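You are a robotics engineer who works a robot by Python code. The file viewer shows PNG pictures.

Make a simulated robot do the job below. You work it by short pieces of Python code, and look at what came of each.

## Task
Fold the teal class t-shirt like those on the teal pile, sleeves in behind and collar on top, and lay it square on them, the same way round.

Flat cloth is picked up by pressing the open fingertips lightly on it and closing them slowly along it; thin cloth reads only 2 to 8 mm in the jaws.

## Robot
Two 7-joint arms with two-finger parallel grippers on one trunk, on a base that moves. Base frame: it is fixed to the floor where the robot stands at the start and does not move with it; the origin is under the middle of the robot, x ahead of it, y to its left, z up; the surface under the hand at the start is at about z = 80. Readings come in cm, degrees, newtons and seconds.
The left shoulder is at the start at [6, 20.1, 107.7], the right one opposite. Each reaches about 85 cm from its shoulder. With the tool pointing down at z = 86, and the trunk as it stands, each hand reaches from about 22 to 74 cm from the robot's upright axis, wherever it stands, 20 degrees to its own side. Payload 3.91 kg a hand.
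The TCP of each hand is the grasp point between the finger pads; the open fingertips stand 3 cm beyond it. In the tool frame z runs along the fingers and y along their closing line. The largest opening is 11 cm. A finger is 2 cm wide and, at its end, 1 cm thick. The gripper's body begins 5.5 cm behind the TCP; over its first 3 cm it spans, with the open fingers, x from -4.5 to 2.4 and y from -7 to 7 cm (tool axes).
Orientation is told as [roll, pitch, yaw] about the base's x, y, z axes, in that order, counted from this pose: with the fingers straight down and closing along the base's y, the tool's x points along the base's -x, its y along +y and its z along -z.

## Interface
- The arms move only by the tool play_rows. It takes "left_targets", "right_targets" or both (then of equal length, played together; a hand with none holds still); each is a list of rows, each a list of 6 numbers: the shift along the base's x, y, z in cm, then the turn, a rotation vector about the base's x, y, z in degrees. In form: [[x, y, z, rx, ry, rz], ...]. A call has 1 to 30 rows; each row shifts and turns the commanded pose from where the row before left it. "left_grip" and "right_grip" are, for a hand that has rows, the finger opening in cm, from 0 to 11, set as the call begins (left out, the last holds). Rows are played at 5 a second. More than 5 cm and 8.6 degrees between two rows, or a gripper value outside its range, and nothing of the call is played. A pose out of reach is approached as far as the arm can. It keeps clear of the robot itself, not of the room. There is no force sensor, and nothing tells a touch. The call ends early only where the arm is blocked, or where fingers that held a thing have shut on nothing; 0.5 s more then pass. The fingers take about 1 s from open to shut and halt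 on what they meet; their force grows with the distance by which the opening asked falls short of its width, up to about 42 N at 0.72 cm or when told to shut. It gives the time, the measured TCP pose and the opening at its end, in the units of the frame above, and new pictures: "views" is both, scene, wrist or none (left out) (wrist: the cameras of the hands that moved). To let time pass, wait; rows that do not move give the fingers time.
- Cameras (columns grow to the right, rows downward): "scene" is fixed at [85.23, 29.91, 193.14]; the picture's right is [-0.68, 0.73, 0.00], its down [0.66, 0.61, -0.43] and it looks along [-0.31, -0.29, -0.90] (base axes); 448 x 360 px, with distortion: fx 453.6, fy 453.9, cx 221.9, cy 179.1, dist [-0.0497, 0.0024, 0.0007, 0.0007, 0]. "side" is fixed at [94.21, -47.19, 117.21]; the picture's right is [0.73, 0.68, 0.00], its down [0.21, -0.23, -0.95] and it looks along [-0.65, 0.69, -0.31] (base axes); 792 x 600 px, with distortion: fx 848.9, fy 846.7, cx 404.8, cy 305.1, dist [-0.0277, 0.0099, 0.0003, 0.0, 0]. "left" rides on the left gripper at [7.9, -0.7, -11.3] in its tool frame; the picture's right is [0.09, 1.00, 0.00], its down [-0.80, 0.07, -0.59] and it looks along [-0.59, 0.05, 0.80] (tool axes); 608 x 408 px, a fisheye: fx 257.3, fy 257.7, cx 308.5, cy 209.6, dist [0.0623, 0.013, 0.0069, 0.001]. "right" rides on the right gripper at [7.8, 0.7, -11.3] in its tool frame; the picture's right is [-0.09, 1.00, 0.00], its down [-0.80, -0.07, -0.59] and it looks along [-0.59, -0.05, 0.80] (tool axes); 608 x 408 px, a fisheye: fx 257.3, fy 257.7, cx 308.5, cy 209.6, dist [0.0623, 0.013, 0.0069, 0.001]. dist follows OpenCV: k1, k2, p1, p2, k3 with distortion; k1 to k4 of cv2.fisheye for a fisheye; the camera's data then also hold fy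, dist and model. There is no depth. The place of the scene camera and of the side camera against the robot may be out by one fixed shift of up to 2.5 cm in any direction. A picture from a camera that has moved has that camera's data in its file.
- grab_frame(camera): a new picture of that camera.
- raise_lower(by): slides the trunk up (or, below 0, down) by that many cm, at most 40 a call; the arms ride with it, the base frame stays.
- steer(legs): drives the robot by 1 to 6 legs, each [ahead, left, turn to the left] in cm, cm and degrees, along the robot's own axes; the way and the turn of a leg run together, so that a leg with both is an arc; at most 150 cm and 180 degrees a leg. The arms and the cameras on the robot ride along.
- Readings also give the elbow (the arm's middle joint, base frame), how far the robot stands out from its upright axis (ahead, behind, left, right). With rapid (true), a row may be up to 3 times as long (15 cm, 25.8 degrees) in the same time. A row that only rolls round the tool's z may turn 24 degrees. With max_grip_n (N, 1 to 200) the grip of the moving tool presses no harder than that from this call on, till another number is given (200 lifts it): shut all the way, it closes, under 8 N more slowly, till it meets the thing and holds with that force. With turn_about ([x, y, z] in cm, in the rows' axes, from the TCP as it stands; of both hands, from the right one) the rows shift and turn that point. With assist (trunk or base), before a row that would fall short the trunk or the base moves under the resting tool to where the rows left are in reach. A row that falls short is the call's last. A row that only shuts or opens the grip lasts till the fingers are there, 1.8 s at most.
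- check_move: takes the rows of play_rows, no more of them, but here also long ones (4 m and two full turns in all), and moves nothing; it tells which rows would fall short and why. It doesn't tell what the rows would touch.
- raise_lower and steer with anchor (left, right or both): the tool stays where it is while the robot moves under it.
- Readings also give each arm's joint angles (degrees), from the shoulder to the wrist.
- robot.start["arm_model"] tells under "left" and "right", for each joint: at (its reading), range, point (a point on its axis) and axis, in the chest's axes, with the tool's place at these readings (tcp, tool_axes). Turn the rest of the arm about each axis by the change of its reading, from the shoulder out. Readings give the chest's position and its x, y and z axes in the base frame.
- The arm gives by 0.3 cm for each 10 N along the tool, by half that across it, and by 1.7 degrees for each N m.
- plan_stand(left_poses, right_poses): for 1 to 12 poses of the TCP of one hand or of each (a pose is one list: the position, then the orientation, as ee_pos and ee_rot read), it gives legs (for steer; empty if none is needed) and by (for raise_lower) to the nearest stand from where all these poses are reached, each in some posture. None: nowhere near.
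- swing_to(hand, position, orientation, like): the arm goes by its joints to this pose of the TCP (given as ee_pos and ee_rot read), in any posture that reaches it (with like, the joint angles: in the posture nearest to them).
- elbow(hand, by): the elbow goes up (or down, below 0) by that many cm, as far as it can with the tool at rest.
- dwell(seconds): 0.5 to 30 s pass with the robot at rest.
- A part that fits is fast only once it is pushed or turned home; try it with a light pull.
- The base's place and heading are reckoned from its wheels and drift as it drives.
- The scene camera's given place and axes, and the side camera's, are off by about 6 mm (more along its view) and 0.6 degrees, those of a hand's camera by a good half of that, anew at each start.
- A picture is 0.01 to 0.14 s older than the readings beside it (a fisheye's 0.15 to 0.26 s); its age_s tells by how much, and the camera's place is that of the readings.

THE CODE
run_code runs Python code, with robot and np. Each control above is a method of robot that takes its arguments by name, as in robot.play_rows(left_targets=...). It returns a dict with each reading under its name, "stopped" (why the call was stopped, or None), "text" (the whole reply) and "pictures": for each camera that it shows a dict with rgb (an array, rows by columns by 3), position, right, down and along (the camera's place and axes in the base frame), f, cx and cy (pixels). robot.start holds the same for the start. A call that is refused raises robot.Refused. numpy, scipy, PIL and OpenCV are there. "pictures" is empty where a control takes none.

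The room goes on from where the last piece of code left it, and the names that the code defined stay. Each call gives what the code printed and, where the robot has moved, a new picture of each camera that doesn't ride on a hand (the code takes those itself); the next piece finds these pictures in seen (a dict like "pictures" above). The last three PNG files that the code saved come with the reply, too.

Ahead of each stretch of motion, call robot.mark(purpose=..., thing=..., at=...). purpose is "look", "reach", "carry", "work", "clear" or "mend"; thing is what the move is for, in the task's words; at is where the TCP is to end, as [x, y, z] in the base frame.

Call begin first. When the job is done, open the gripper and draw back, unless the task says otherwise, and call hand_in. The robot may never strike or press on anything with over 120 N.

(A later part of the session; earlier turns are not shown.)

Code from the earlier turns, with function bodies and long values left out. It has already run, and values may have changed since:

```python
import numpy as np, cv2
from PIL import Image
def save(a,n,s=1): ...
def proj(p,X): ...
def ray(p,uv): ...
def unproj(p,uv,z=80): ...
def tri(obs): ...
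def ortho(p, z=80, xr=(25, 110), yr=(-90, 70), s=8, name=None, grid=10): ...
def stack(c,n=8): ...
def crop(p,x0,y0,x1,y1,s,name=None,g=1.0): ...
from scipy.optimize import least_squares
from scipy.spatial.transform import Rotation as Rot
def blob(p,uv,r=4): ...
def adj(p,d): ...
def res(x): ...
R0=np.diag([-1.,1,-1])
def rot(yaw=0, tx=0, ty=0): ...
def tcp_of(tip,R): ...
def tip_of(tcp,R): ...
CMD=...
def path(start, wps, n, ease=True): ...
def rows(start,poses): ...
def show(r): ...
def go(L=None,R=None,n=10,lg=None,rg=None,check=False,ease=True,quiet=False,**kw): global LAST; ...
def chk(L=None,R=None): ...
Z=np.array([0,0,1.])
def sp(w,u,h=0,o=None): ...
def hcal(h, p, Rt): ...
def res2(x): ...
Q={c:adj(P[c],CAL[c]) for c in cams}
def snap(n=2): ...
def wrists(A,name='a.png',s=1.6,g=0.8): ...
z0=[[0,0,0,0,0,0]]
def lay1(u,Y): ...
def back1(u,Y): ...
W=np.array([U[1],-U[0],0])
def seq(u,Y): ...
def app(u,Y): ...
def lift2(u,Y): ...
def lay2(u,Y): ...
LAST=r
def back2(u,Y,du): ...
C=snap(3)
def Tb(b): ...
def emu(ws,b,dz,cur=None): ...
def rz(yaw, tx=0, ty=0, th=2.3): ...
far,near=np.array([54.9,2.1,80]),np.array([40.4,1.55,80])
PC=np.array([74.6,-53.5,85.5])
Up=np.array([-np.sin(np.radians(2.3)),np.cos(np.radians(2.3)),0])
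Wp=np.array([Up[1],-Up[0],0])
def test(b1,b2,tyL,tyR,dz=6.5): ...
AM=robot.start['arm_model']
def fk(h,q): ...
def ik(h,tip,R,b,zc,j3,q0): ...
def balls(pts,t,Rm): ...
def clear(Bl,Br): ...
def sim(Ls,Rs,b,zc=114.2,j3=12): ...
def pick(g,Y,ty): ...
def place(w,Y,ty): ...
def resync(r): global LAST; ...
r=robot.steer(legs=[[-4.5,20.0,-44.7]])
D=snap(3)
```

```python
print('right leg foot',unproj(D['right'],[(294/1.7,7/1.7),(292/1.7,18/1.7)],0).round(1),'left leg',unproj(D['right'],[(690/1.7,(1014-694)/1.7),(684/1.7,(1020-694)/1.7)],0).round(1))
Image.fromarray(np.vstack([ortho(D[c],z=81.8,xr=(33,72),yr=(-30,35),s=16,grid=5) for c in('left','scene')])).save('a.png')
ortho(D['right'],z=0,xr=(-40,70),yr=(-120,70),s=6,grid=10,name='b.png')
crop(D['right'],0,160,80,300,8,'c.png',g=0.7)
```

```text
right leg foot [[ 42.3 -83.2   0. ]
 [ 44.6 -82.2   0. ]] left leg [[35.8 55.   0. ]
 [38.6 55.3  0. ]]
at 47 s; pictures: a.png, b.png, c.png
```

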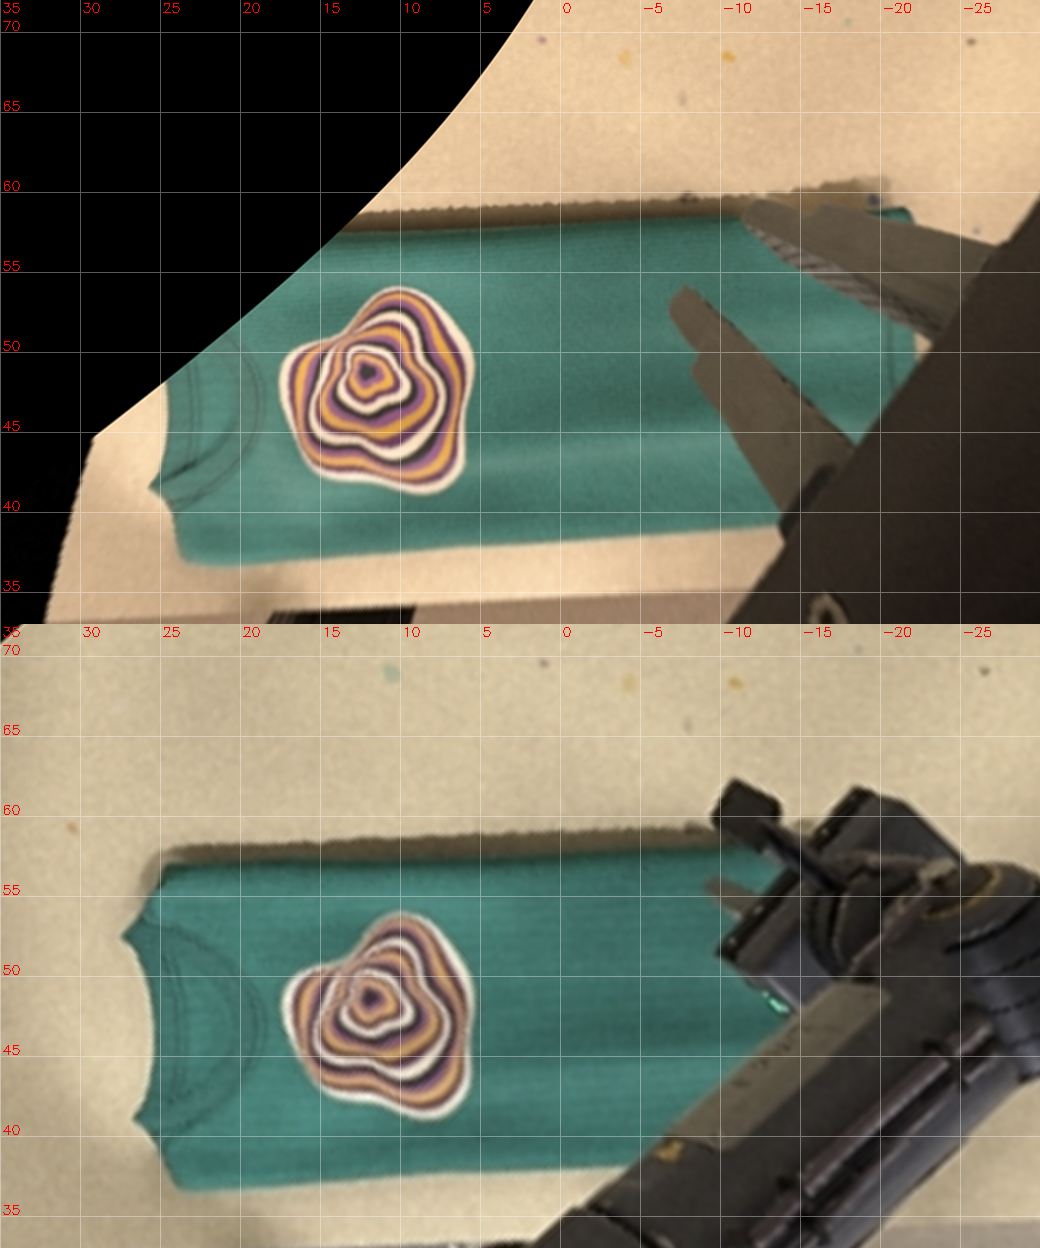

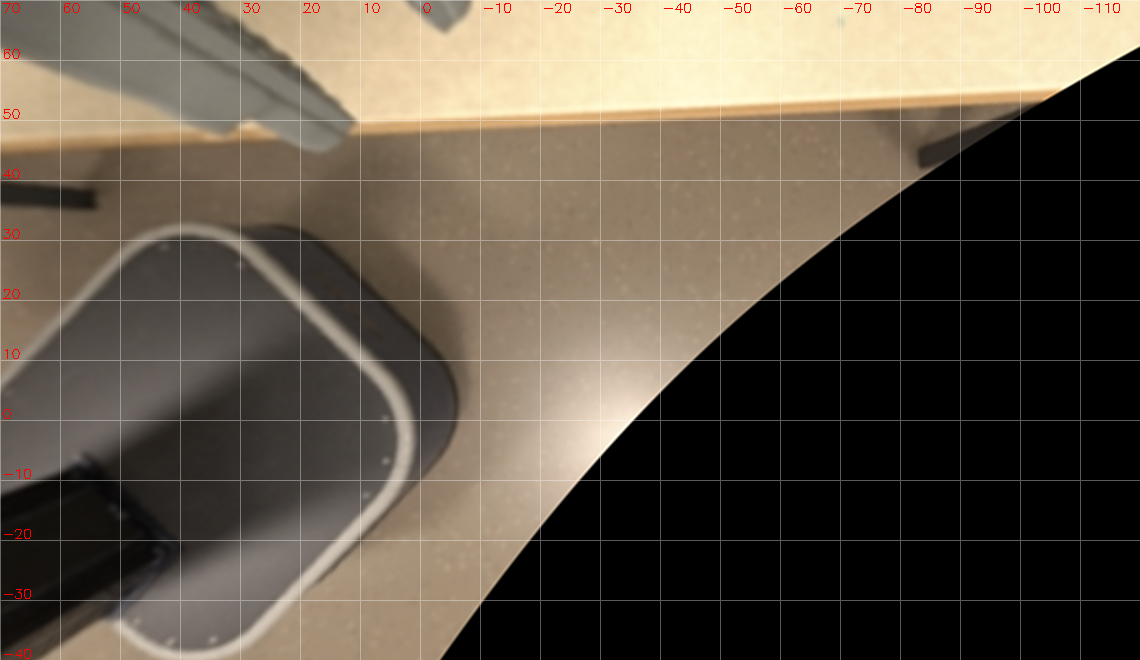

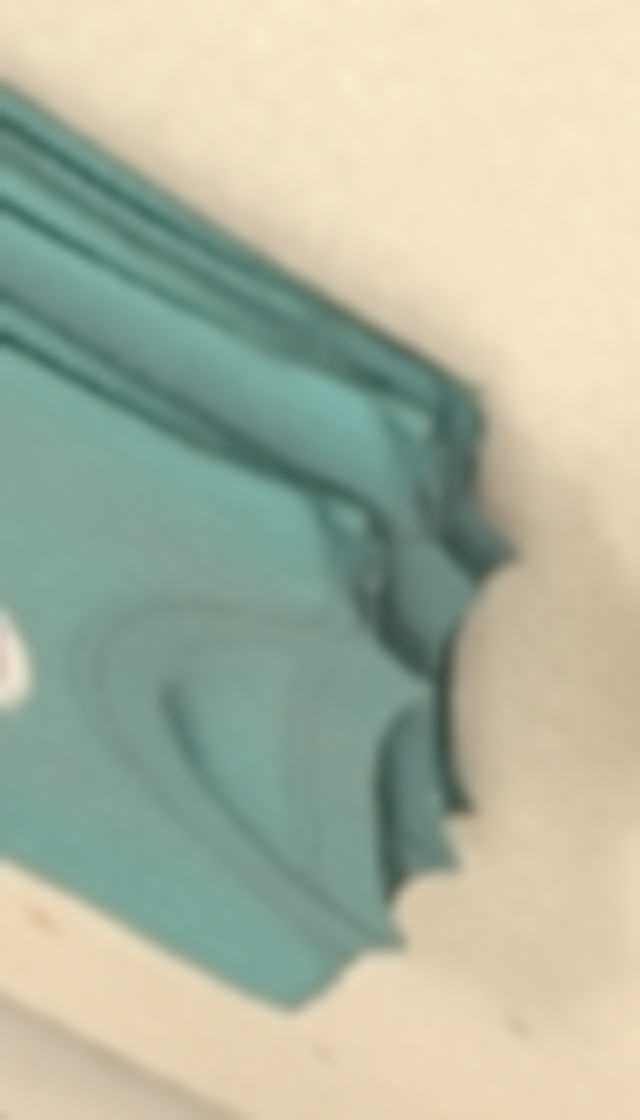

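```python
far,near=np.array([55.15,1.5,80]),np.array([40.45,0.93,80])
Lw=[(far+[1.5,-1.5,10],rz(-170)),(far+4.5*Z,rz(-180))]
Rw=[(near+[-2,-10,11],rz(12,0,-5)),(near+4.5*Z,rz(0,0,-5))]
go(L=Lw,R=Rw,n=14,check=True)
pl=path(CMD['left'],Lw,14); pr=path(CMD['right'],Rw,14)
print([s[0] for s in sim([(tip_of(*p),p[1]) for p in pl],[(tip_of(*p),p[1]) for p in pr],LAST['robot x, y, heading'],114,13)])
r=go(L=Lw,R=Rw,n=14,lg=6.5,rg=6.5)
def realclear(r):
    Bs=[]
    for h in('left','right'):
        t,Rm,pts=fk(h,r[h+'_joint angles']); Bs.append(balls(pts,t,Rm))
    return round(clear(*Bs),1)
print('clear',realclear(r))
A=snap(2); wrists(A)
Image.fromarray(np.vstack([ortho(A['left'],z=81.8,xr=(45,65),yr=(-28,32),s=18,grid=5),ortho(A['right'],z=81.8,xr=(30,50),yr=(-28,32),s=18,grid=5)])).save('b.png')
```

```text
every row is in reach
[27.9, 26.1, 24.0, 21.9, 19.7, 17.4, 15.2, 13.2, 11.3, 9.5, 8.0, 6.8, 5.8, 5.2]
left tcp [55.18, 1.48, 87.57] cmd [55.15  1.5  87.5 ] rot [0.1, -0.4, -177.7] w 6.46 q [16.8, 52.4, 15.6, 94.3, -50.0, 43.7, -101.4]
right tcp [40.24, 0.89, 87.48] cmd [40.19  0.92 87.49] rot [-0.2, -4.9, 2.5] w 6.45 q [-41.3, 67.2, -1.8, 92.8, -26.5, 30.9, 17.8]
t 50.5 stopped None chest [3.62, 19.48, 114.0] base [3.34, 19.89, -43.9]
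clear 5.3
at 50 s; pictures: scene, side, a.png, b.png
```

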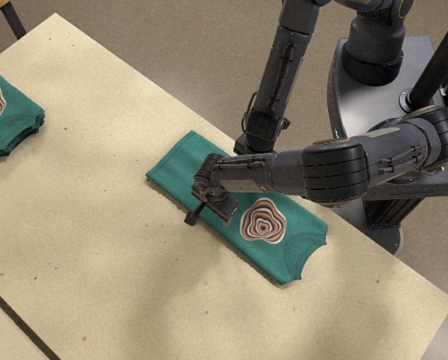

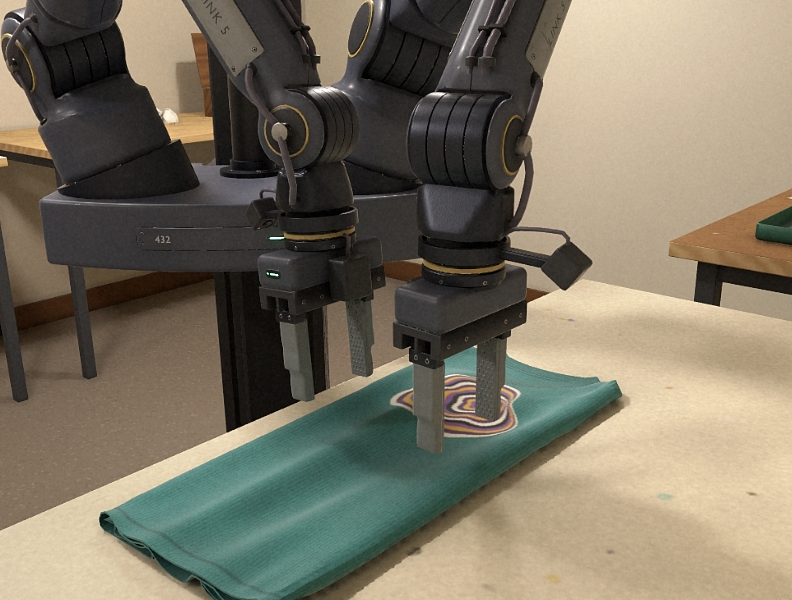

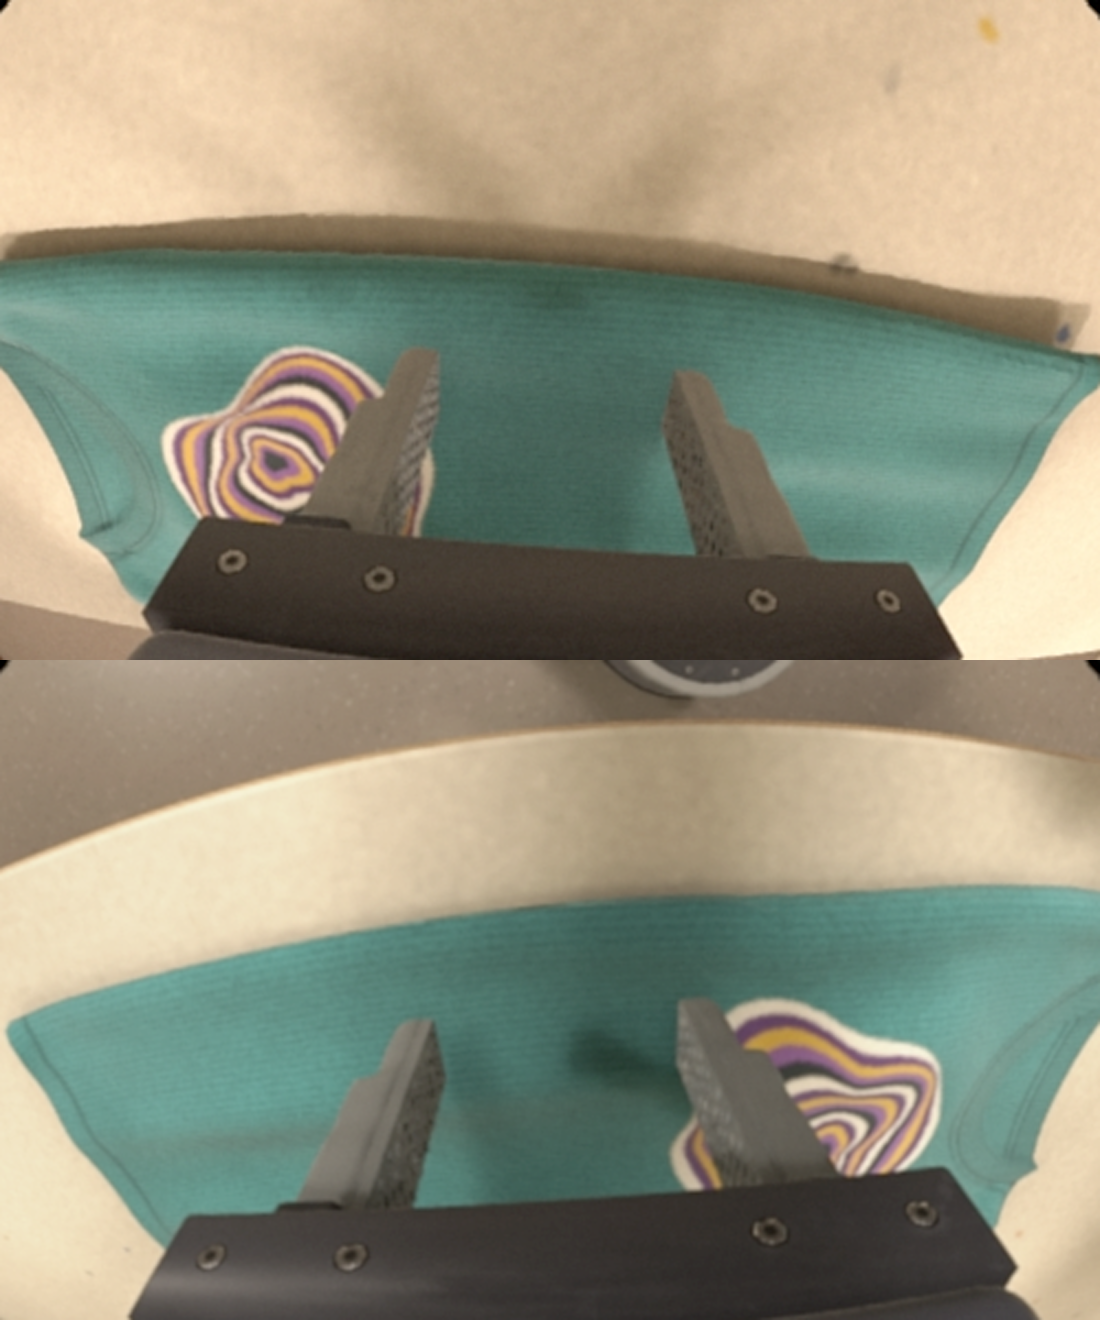

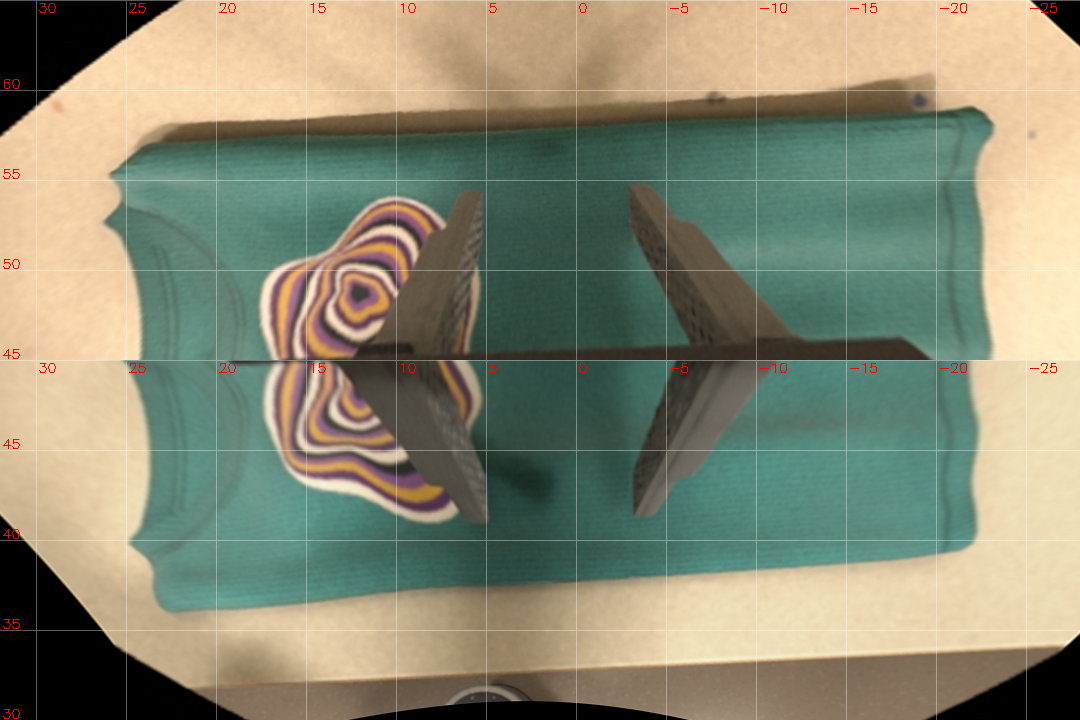

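```python
r=go(L=[(far+0.12*Z,rz(-180))],R=[(near+0.2*Z,rz(0,0,-5))],n=6)
robot.mark(purpose='work',thing='teal t-shirt, pinch the middle fold line',at=list(map(float,far+3.1*Z)))
r=robot.play_rows(left_targets=z0*15,right_targets=z0*15,left_grip=0,right_grip=0,max_grip_n=7); LAST=r; show(r)
A=snap(1); wrists(A)
```

```text
left tcp [55.23, 1.49, 83.49] cmd [55.15  1.5  83.12] rot [0.1, -0.2, -177.7] w 6.45 q [16.8, 57.9, 12.9, 92.4, -52.7, 39.5, -99.8]
right tcp [40.17, 0.97, 83.54] cmd [40.19  0.92 83.19] rot [-0.2, -5.0, 2.5] w 6.45 q [-41.1, 72.9, -3.3, 91.1, -27.3, 26.5, 18.6]
t 51.9 stopped None chest [3.54, 19.53, 114.05] base [3.34, 19.89, -43.9]
left tcp [55.18, 1.42, 83.5] cmd [55.15  1.5  83.12] rot [0.4, 0.1, -177.7] w 0.94 q [16.5, 57.7, 12.7, 92.8, -53.0, 39.0, -99.3]
right tcp [40.29, 0.96, 83.53] cmd [40.19  0.92 83.19] rot [-0.1, -5.2, 2.4] w 1.23 q [-41.1, 72.9, -3.4, 91.0, -27.2, 26.4, 18.6]
t 59.6 stopped None chest [3.55, 19.51, 114.01] base [3.34, 19.89, -43.9]
at 60 s; pictures: scene, side, a.png
```

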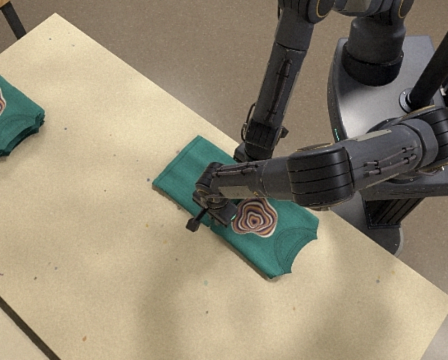

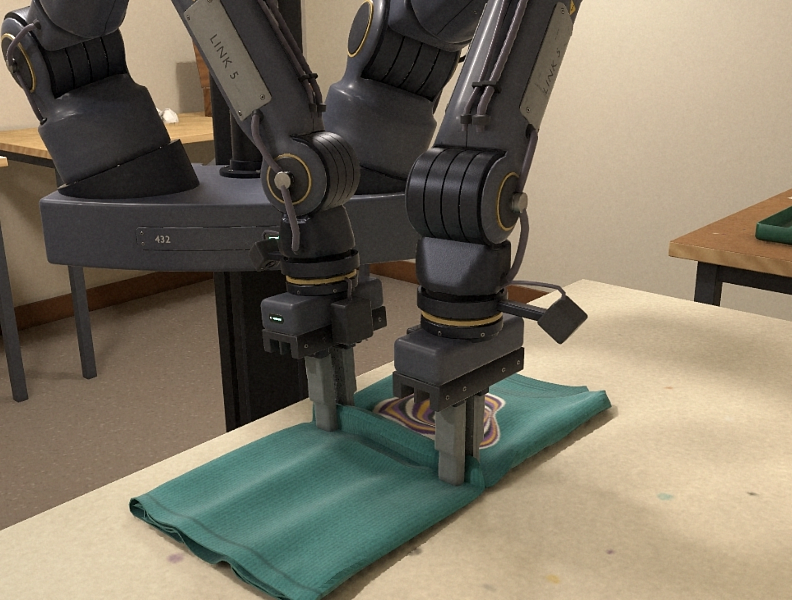

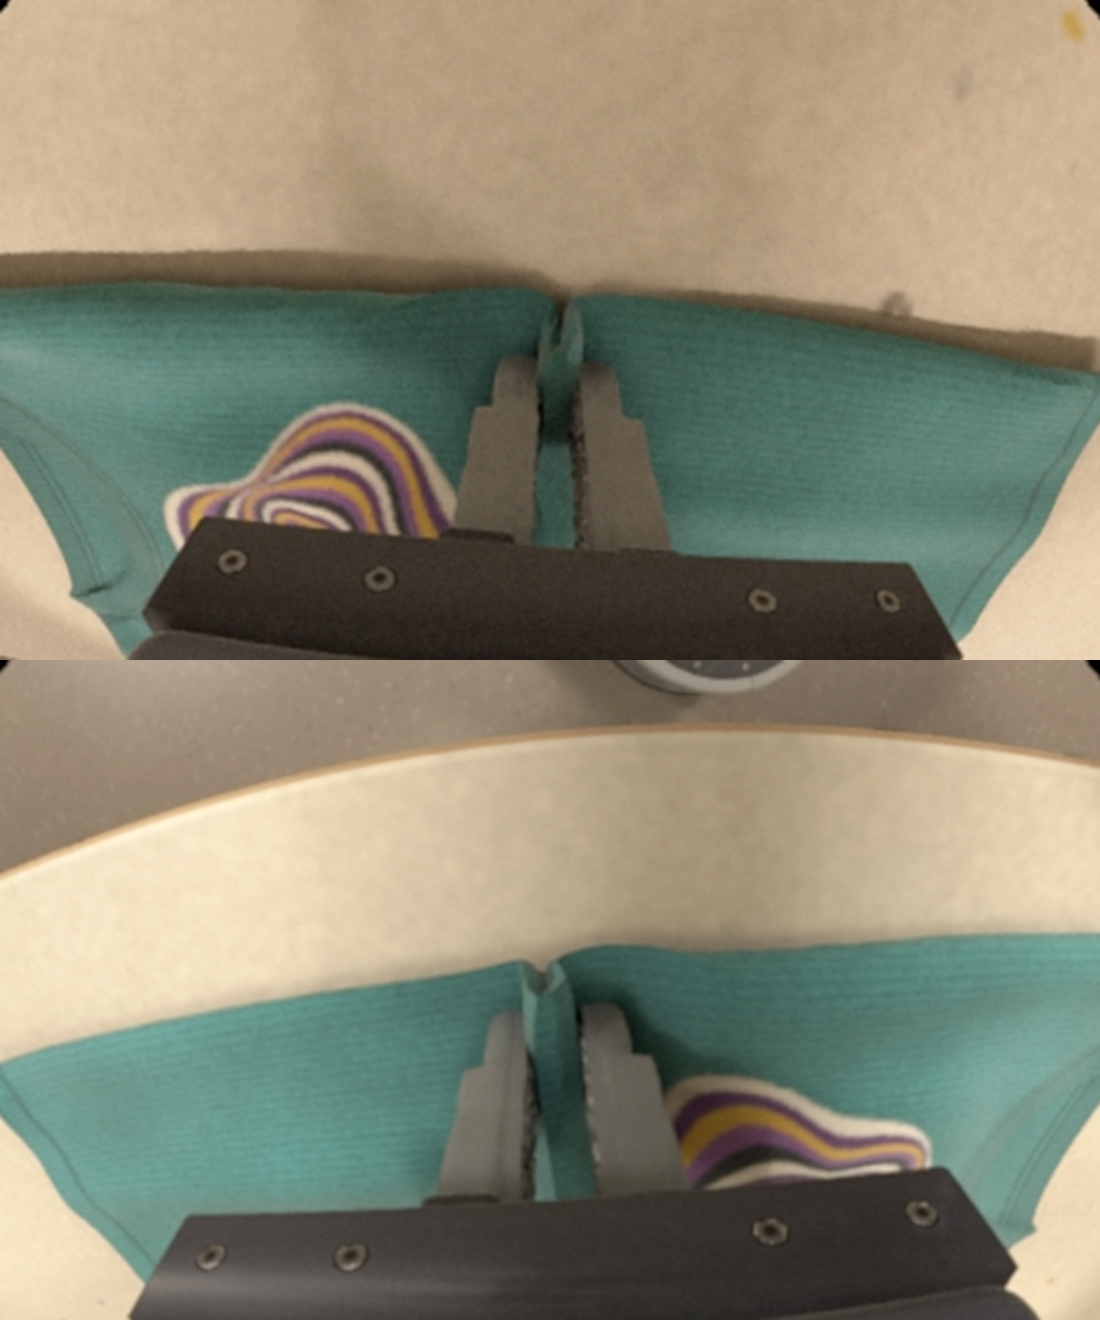

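```python
r=robot.play_rows(left_targets=z0,right_targets=z0,left_grip=0,right_grip=0,max_grip_n=30); LAST=r; show(r)
robot.mark(purpose='work',thing='teal t-shirt, fold it in half with the hem behind',at=list(map(float,far+34*Z)))
Lw=[(far+10*Z,rz(-180)),(far+30.5*Z,rz(-180))]
Rw=[(near+10*Z-0.1*W,rz(0,0,-5)),(near+30.5*Z-0.1*W,rz(0,0,-8))]
go(L=Lw,R=Rw,n=16,check=True)
r=go(L=Lw,R=Rw,n=16); print('clear',realclear(r))
A=snap(2); wrists(A)
crop(A['side'],200,0,600,450,2.4,'b.png',g=0.7)
```

```text
left tcp [55.2, 1.44, 83.51] cmd [55.15  1.5  83.12] rot [0.4, -0.2, -177.7] w 0.68 q [16.8, 57.7, 12.9, 92.5, -52.7, 39.3, -99.8]
right tcp [40.34, 0.93, 83.54] cmd [40.19  0.92 83.19] rot [0.0, -5.3, 2.4] w 0.74 q [-40.9, 72.8, -3.2, 90.9, -27.2, 26.4, 18.4]
t 60.9 stopped None chest [3.54, 19.52, 114.01] base [3.34, 19.89, -43.9]
every row is in reach
left tcp [55.23, 1.47, 113.61] cmd [ 55.15   1.5  113.5 ] rot [0.2, -0.3, -177.8] w 0.66 q [12.9, 27.7, 27.0, 84.1, -32.4, 77.5, -113.1]
right tcp [39.96, 0.93, 113.55] cmd [ 39.93   0.91 113.47] rot [-0.2, -8.0, 2.2] w 0.72 q [-44.8, 38.8, 5.2, 86.3, -19.1, 63.6, 12.0]
t 64.7 stopped None chest [3.59, 19.5, 114.0] base [3.34, 19.89, -43.9]
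clear 6.5
at 65 s; pictures: scene, side, a.png, b.png
```

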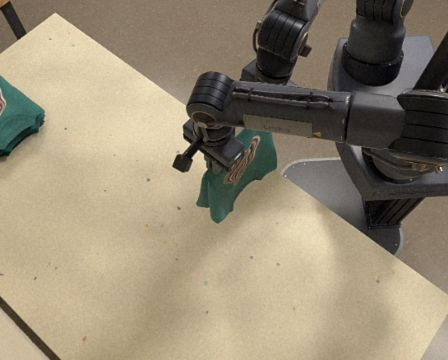

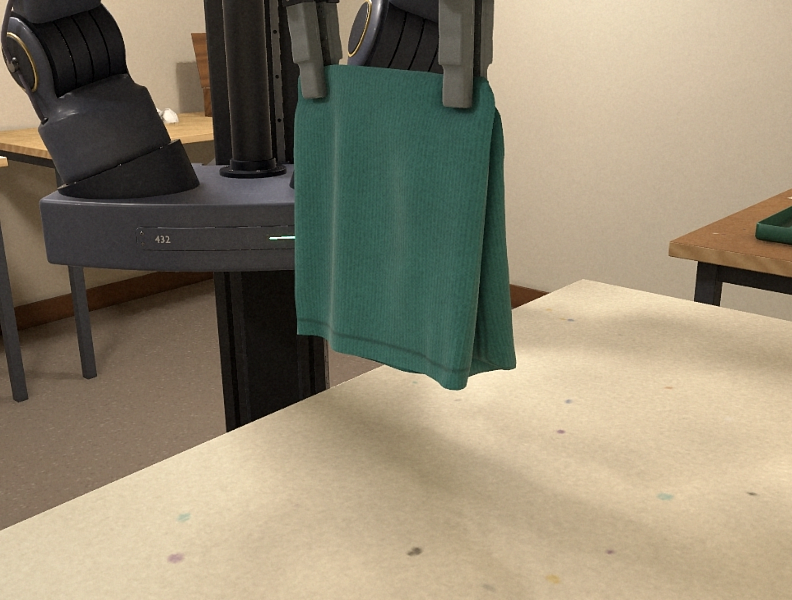

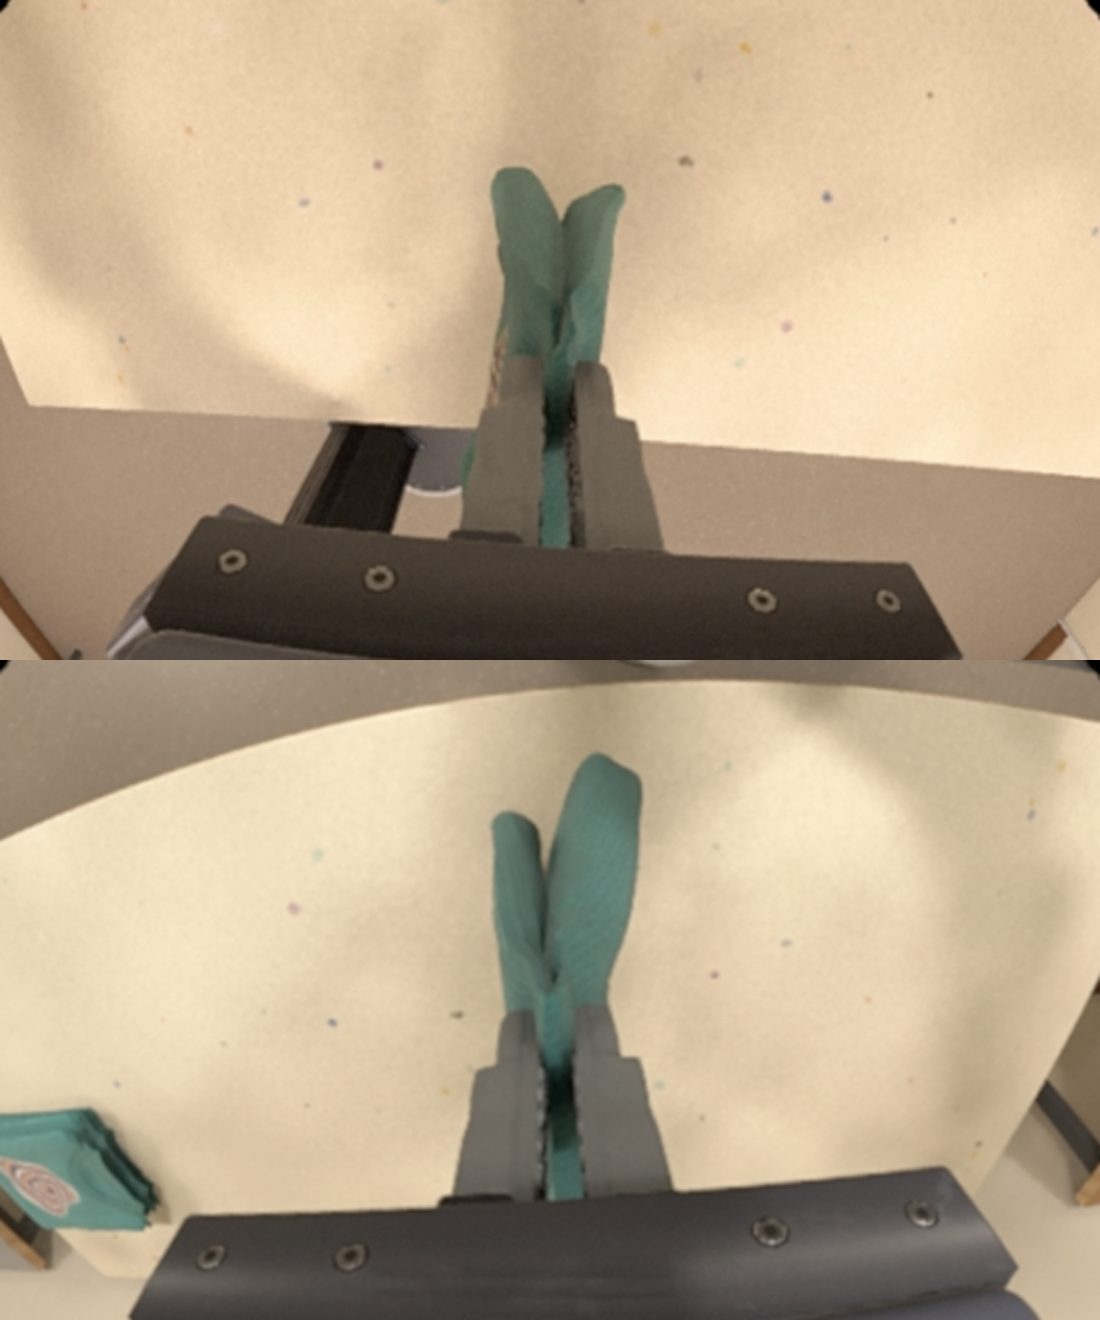

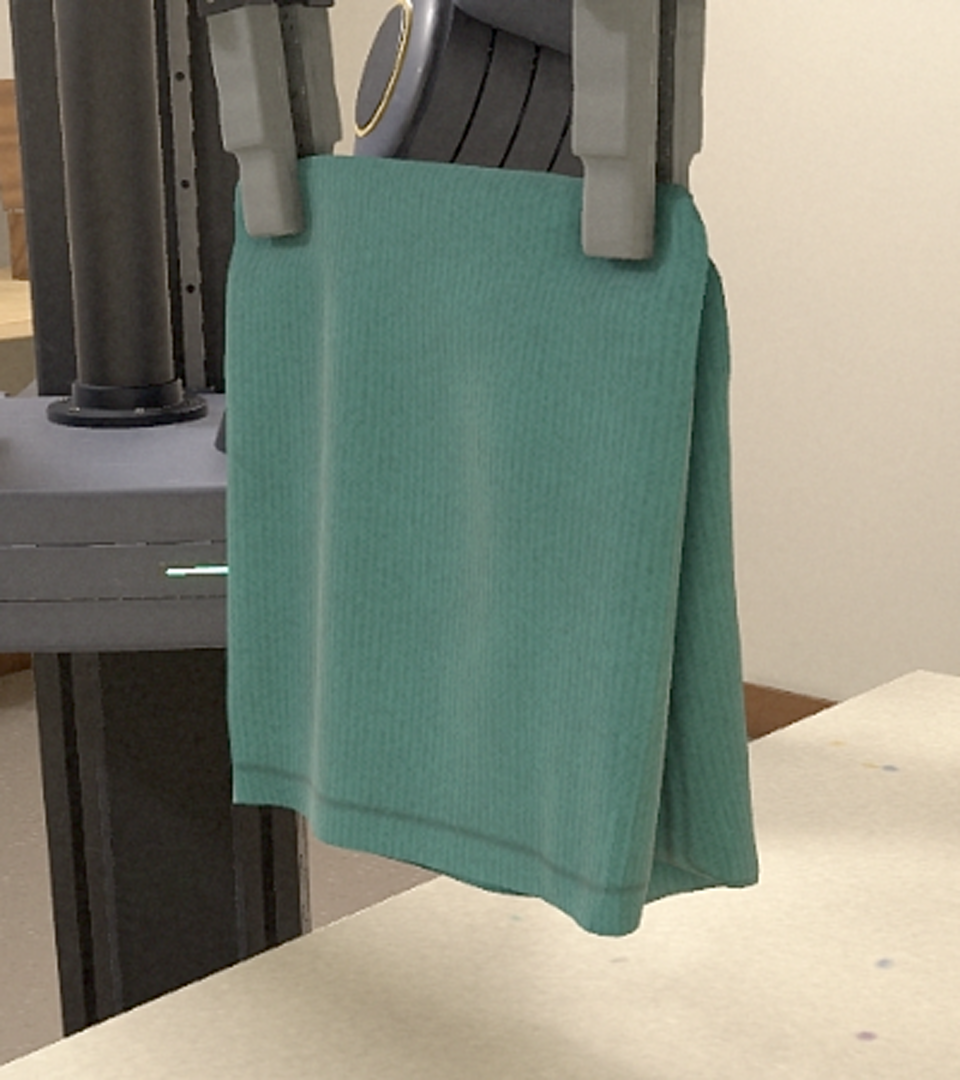

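```python
E=snap(4)
print('hem near',tri([(E['side'],(299,334)),(E['right'],(503/2.2+60,(815-660)/2.2))]))
print('hem far',tri([(E['side'],(460,389)),(E['left'],(620/2.2+60,186/2.2))]))
print('shoulder far',tri([(E['side'],(514,368)),(E['left'],(505/2.2+60,168/2.2))]))
print('shoulder near',tri([(E['scene'],(276,166)),(E['right'],(636/2.2+60,(772-660)/2.2))]))
crop(E['scene'],170,100,310,240,7,'a.png',g=0.7)
Image.fromarray(np.vstack([np.hstack([ortho(p,z=z,xr=(58,92),yr=(-86,-48),s=11,grid=5) for p in(E['scene'],E['right'],D['left'])]) for z in(85.5,86.5)])).save('b.png')
crop(E['right'],20,180,150,290,8,'c.png',g=0.7)
```

```text
hem near (array([39.06907777, -1.82714883, 90.21380952]), [np.float64(0.3953706491388375), np.float64(0.39537064913883035)])
hem far (array([57.88285005, -2.47980077, 90.87603417]), [np.float64(0.26169682772785025), np.float64(0.2616968277278461)])
shoulder far (array([57.93129449,  4.28499467, 90.51659042]), [np.float64(0.3124940823259395), np.float64(0.3124940823259401)])
shoulder near (array([36.96581606,  5.6055893 , 91.74658007]), [np.float64(0.17047071836709224), np.float64(0.1704707183670876)])
at 65 s; pictures: a.png, b.png, c.png
```

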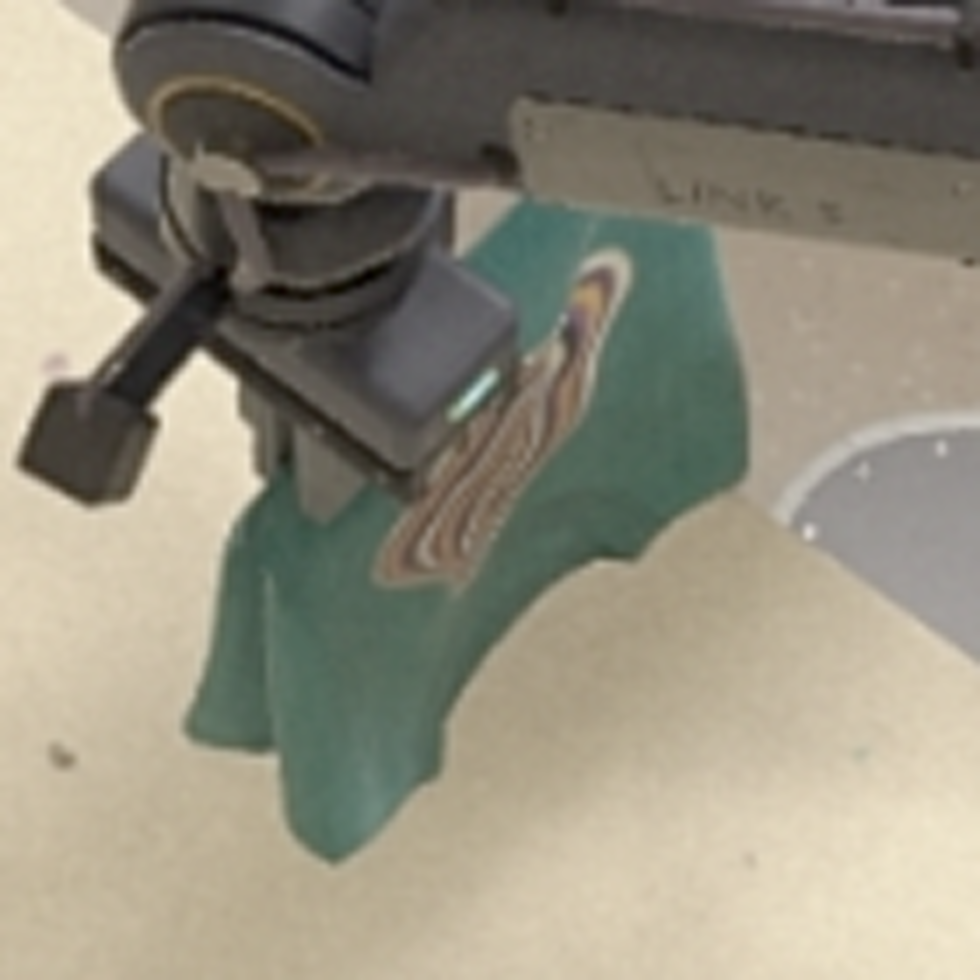

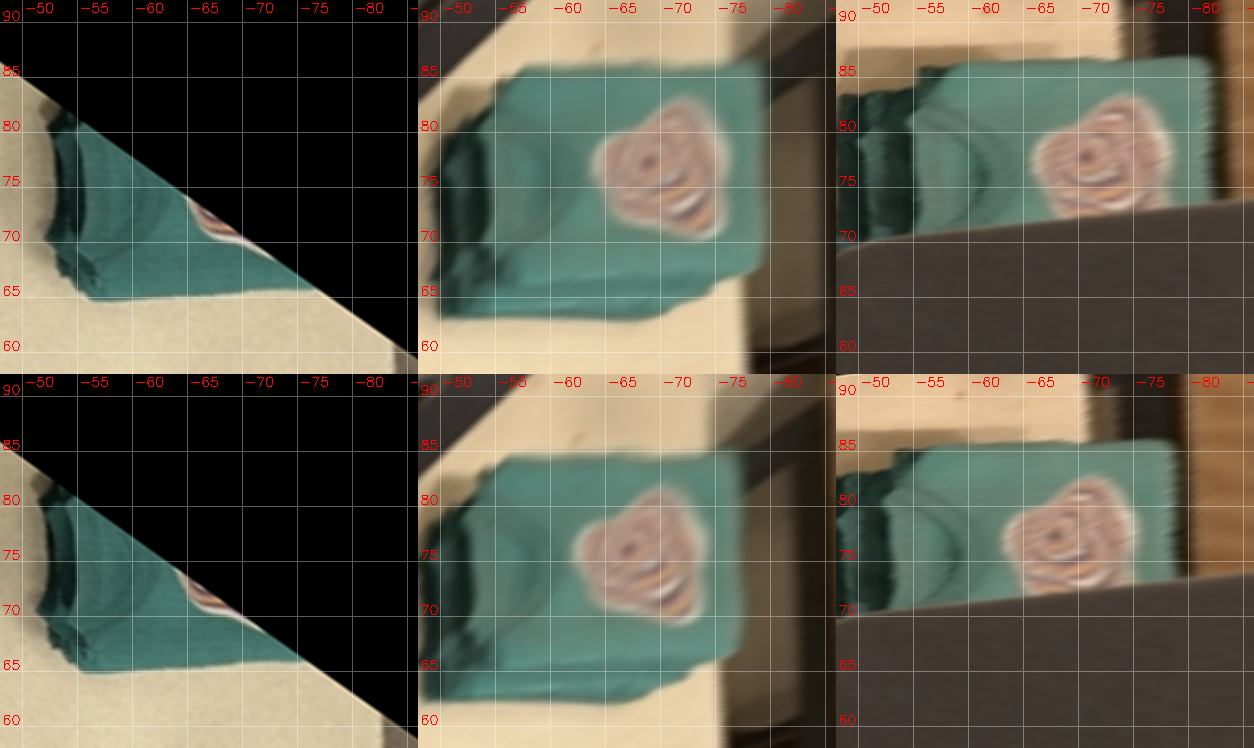

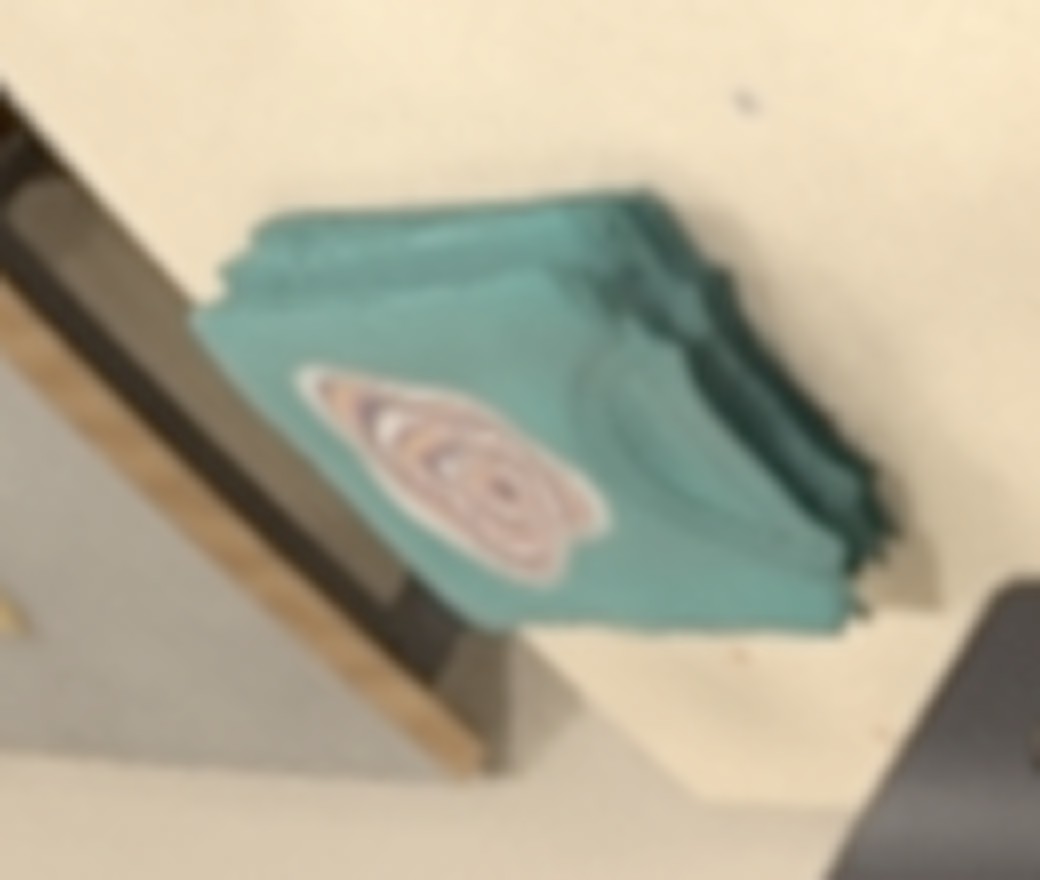

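```python
robot.mark(purpose='carry',thing='folded teal t-shirt, onto the teal pile',at=[83.0,-76.5,91.5])
def leg(dx,dy,dth=0):
    th=np.radians(LAST['robot x, y, heading'][2]+dth/2); c,s=np.cos(th),np.sin(th)
    return [float(c*dx+s*dy),float(-s*dx+c*dy),float(dth)]
l=leg(25.7,-45.5); print(l)
r=robot.steer(legs=[l]); resync(r); show(r)
F=snap(3)
Image.fromarray(np.vstack([crop(F[c],0,0,608,300,1.9,g=0.7) for c in('left','right')])).save('a.png')
Image.fromarray(np.hstack([ortho(F[c],z=86,xr=(58,92),yr=(-86,-46),s=15,grid=5) for c in('left','right')])).save('b.png')
```

```text
[50.06794675673398, -14.964648594766647, 0.0]
left tcp [79.97, -43.95, 113.63] cmd [ 79.97 -43.95 113.63] rot [0.1, -0.3, -178.2] w 0.66 q [13.0, 27.4, 27.1, 84.5, -32.3, 77.4, -113.1]
right tcp [64.69, -44.38, 113.55] cmd [ 64.69 -44.38 113.55] rot [-0.2, -8.0, 1.8] w 0.72 q [-45.0, 38.6, 5.2, 86.5, -19.1, 63.5, 12.2]
t 68.0 stopped None chest [28.56, -25.65, 114.0] base [28.12, -25.97, -44.1]
at 69 s; pictures: scene, side, a.png, b.png
```

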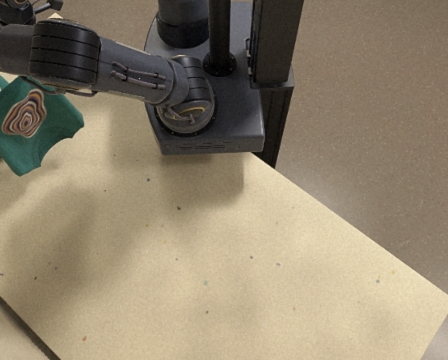

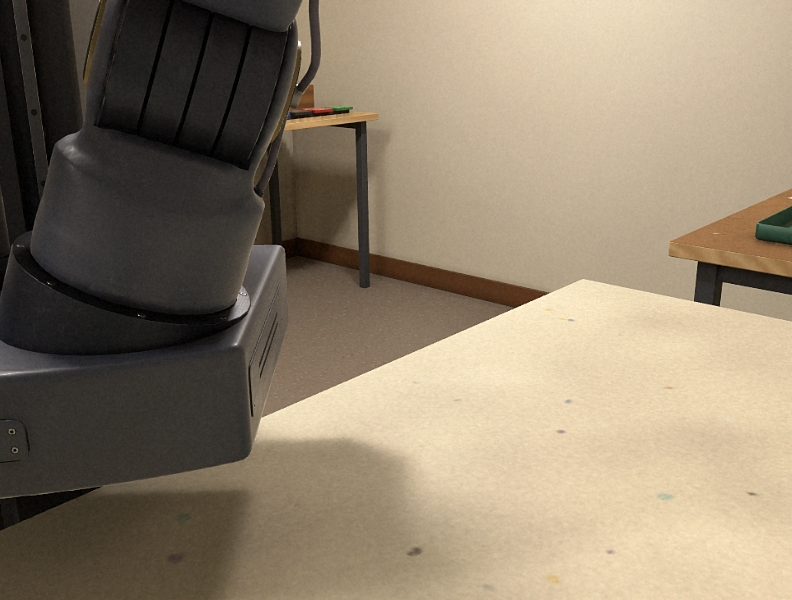

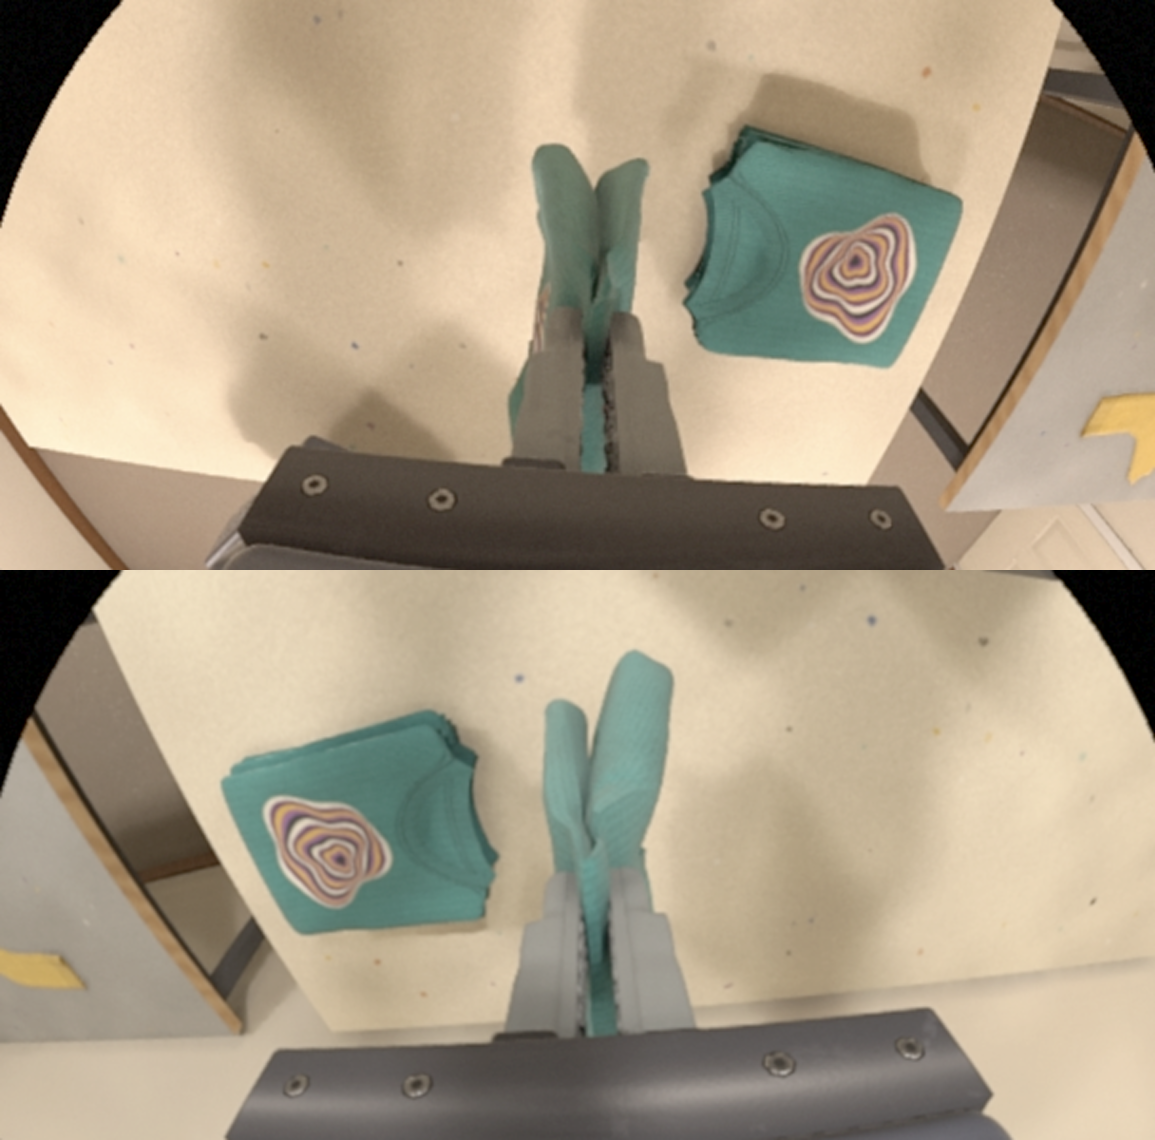

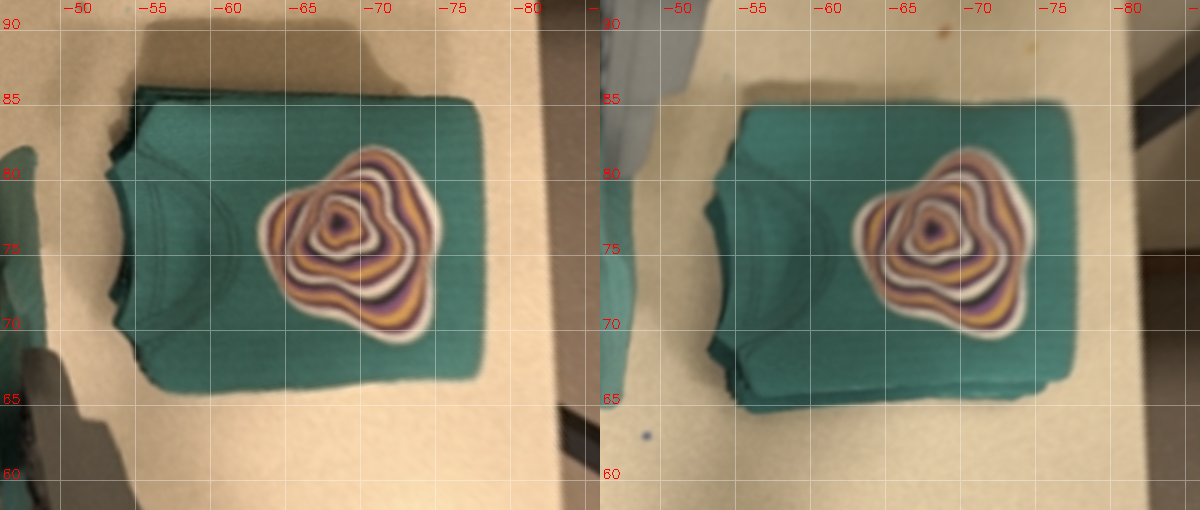

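```python
def o2w(px,py,x0,xr1=92,yr1=-46,s=15,z=86): return np.array([xr1-py/s,yr1-(px-x0)/s,z])
def tri2(pl,pr): return tri([(F['left'],proj(F['left'],o2w(*pl,0))),(F['right'],proj(F['right'],o2w(*pr,600)))])
print('print centre',tri2((339,222),(933,230)))
print('print top',tri2((257,236),(851,240)),'print bottom',tri2((442,228),(1034,232)))
print('collar front',tri2((238,247),(836,246)))
Image.fromarray(np.hstack([ortho(F[c],z=85.7,xr=(61,89),yr=(-81,-50),s=20,grid=5) for c in('left','right')])).save('b.png')
PT=1.6
Up=np.array([-np.sin(np.radians(PT)),np.cos(np.radians(PT)),0]); Wp=np.array([Up[1],-Up[0],0])
PC=np.array([75.35,-53.6,85.7])
def pp(h,u,hh,tx):
    return (PC+(7.4 if h=='L' else -7.4)*Wp+u*Up+hh*Z, rz(-180,tx,0,PT) if h=='L' else rz(0,tx,-9,PT))
prof=[(1,23.5,20),(-1,20,22),(-6,17.6,26),(-14,12.3,32),(-19,7.2,37),(-22.4,3,40),(-26,4.5,36),(-27.5,10,24)]
for b in[(29,-46,-44.1),(29,-48,-44.1),(30,-48,-46)]:
    print(b,sim([pp('L',*p) for p in prof],[pp('R',*p) for p in prof],b,114,20))
    chk(emu([pp('L',*p) for p in prof],b,0),emu([pp('R',*p) for p in prof],b,0))
```

```text
print centre (array([ 77.0570738 , -68.79683935,  85.39057871]), [np.float64(0.170005066892088), np.float64(0.170005066892102)])
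print top (array([ 76.20209755, -63.08042171,  85.70980961]), [np.float64(0.1795750571834066), np.float64(0.17957505718339953)]) print bottom (array([ 76.75816453, -75.43094724,  85.72264866]), [np.float64(0.20502375495088573), np.float64(0.2050237549508752)])
collar front (array([ 75.56875464, -61.76096924,  86.08271726]), [np.float64(0.05777896695067005), np.float64(0.05777896695064365)])
(29, -46, -44.1) [(5.7, 0.0, 89.0, 88.0, 84.0), (6.4, 0.0, 88.0, 86.0, 87.0), (6.9, 0.0, 79.0, 92.0, 88.0), (6.9, 0.0, 58.0, 100.0, 84.0), (6.7, 0.0, 33.0, 108.0, 77.0), (5.2, 0.9, 2.0, 114.0, 69.0), (5.3, 2.2, 2.0, 112.0, 66.0), (5.2, 0.4, 2.0, 111.0, 71.0)]
left hand would fall short: row 6, 7, 8 (row 6: joint 6 at its end (1 is at the shoulder); short by 2.4 cm and 1.0 degrees; no clear posture reaches the last pose from here; it does with the base 10.0 cm ahead and 0.0 to the left; it does with the tool turned by [-21.0, -20.0, -9.0] degrees about the base axes; with assist the robot looks for a place from which the rows are in reach)
(29, -48, -44.1) [(5.5, 0.0, 91.0, 87.0, 83.0), (6.2, 0.0, 91.0, 85.0, 87.0), (6.8, 0.0, 82.0, 90.0, 88.0), (6.9, 0.0, 63.0, 98.0, 86.0), (6.9, 0.0, 42.0, 105.0, 79.0), (5.8, 0.0, 12.0, 113.0, 72.0), (5.2, 1.0, 2.0, 113.0, 69.0), (6.1, 0.0, 21.0, 105.0, 74.0)]
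left hand would fall short: row 7, 8 (row 7: joint 6 at its end (1 is at the shoulder); short by 3.8 cm and 4.0 degrees; no clear posture reaches the last pose from here; it does with the base 10.0 cm ahead and 0.0 to the left; it does with the tool turned by [-10.0, -10.0, -4.0] degrees about the base axes; with assist the robot looks for a place from which the rows are in reach)
(30, -48, -46) [(5.6, 0.0, 94.0, 85.0, 84.0), (6.3, 0.0, 94.0, 84.0, 88.0), (6.9, 0.0, 86.0, 89.0, 89.0), (6.9, 0.0, 67.0, 97.0, 86.0), (6.9, 0.0, 48.0, 103.0, 80.0), (6.6, 0.0, 26.0, 110.0, 73.0), (5.5, 0.1, 4.0, 114.0, 70.0), (6.7, 0.0, 31.0, 102.0, 75.0)]
left hand would fall short: row 7 (row 7: joint 4, 6 at its end (1 is at the shoulder); short by 1.2 cm and 1.0 degrees; no clear posture reaches the last pose from here; it does with the base 10.0 cm ahead and 0.0 to the left; it does with the tool turned by [-10.0, -10.0, -4.0] degrees about the base axes; with assist the robot looks for a place from which the rows are in reach)
at 69 s; pictures: scene, side, b.png
```

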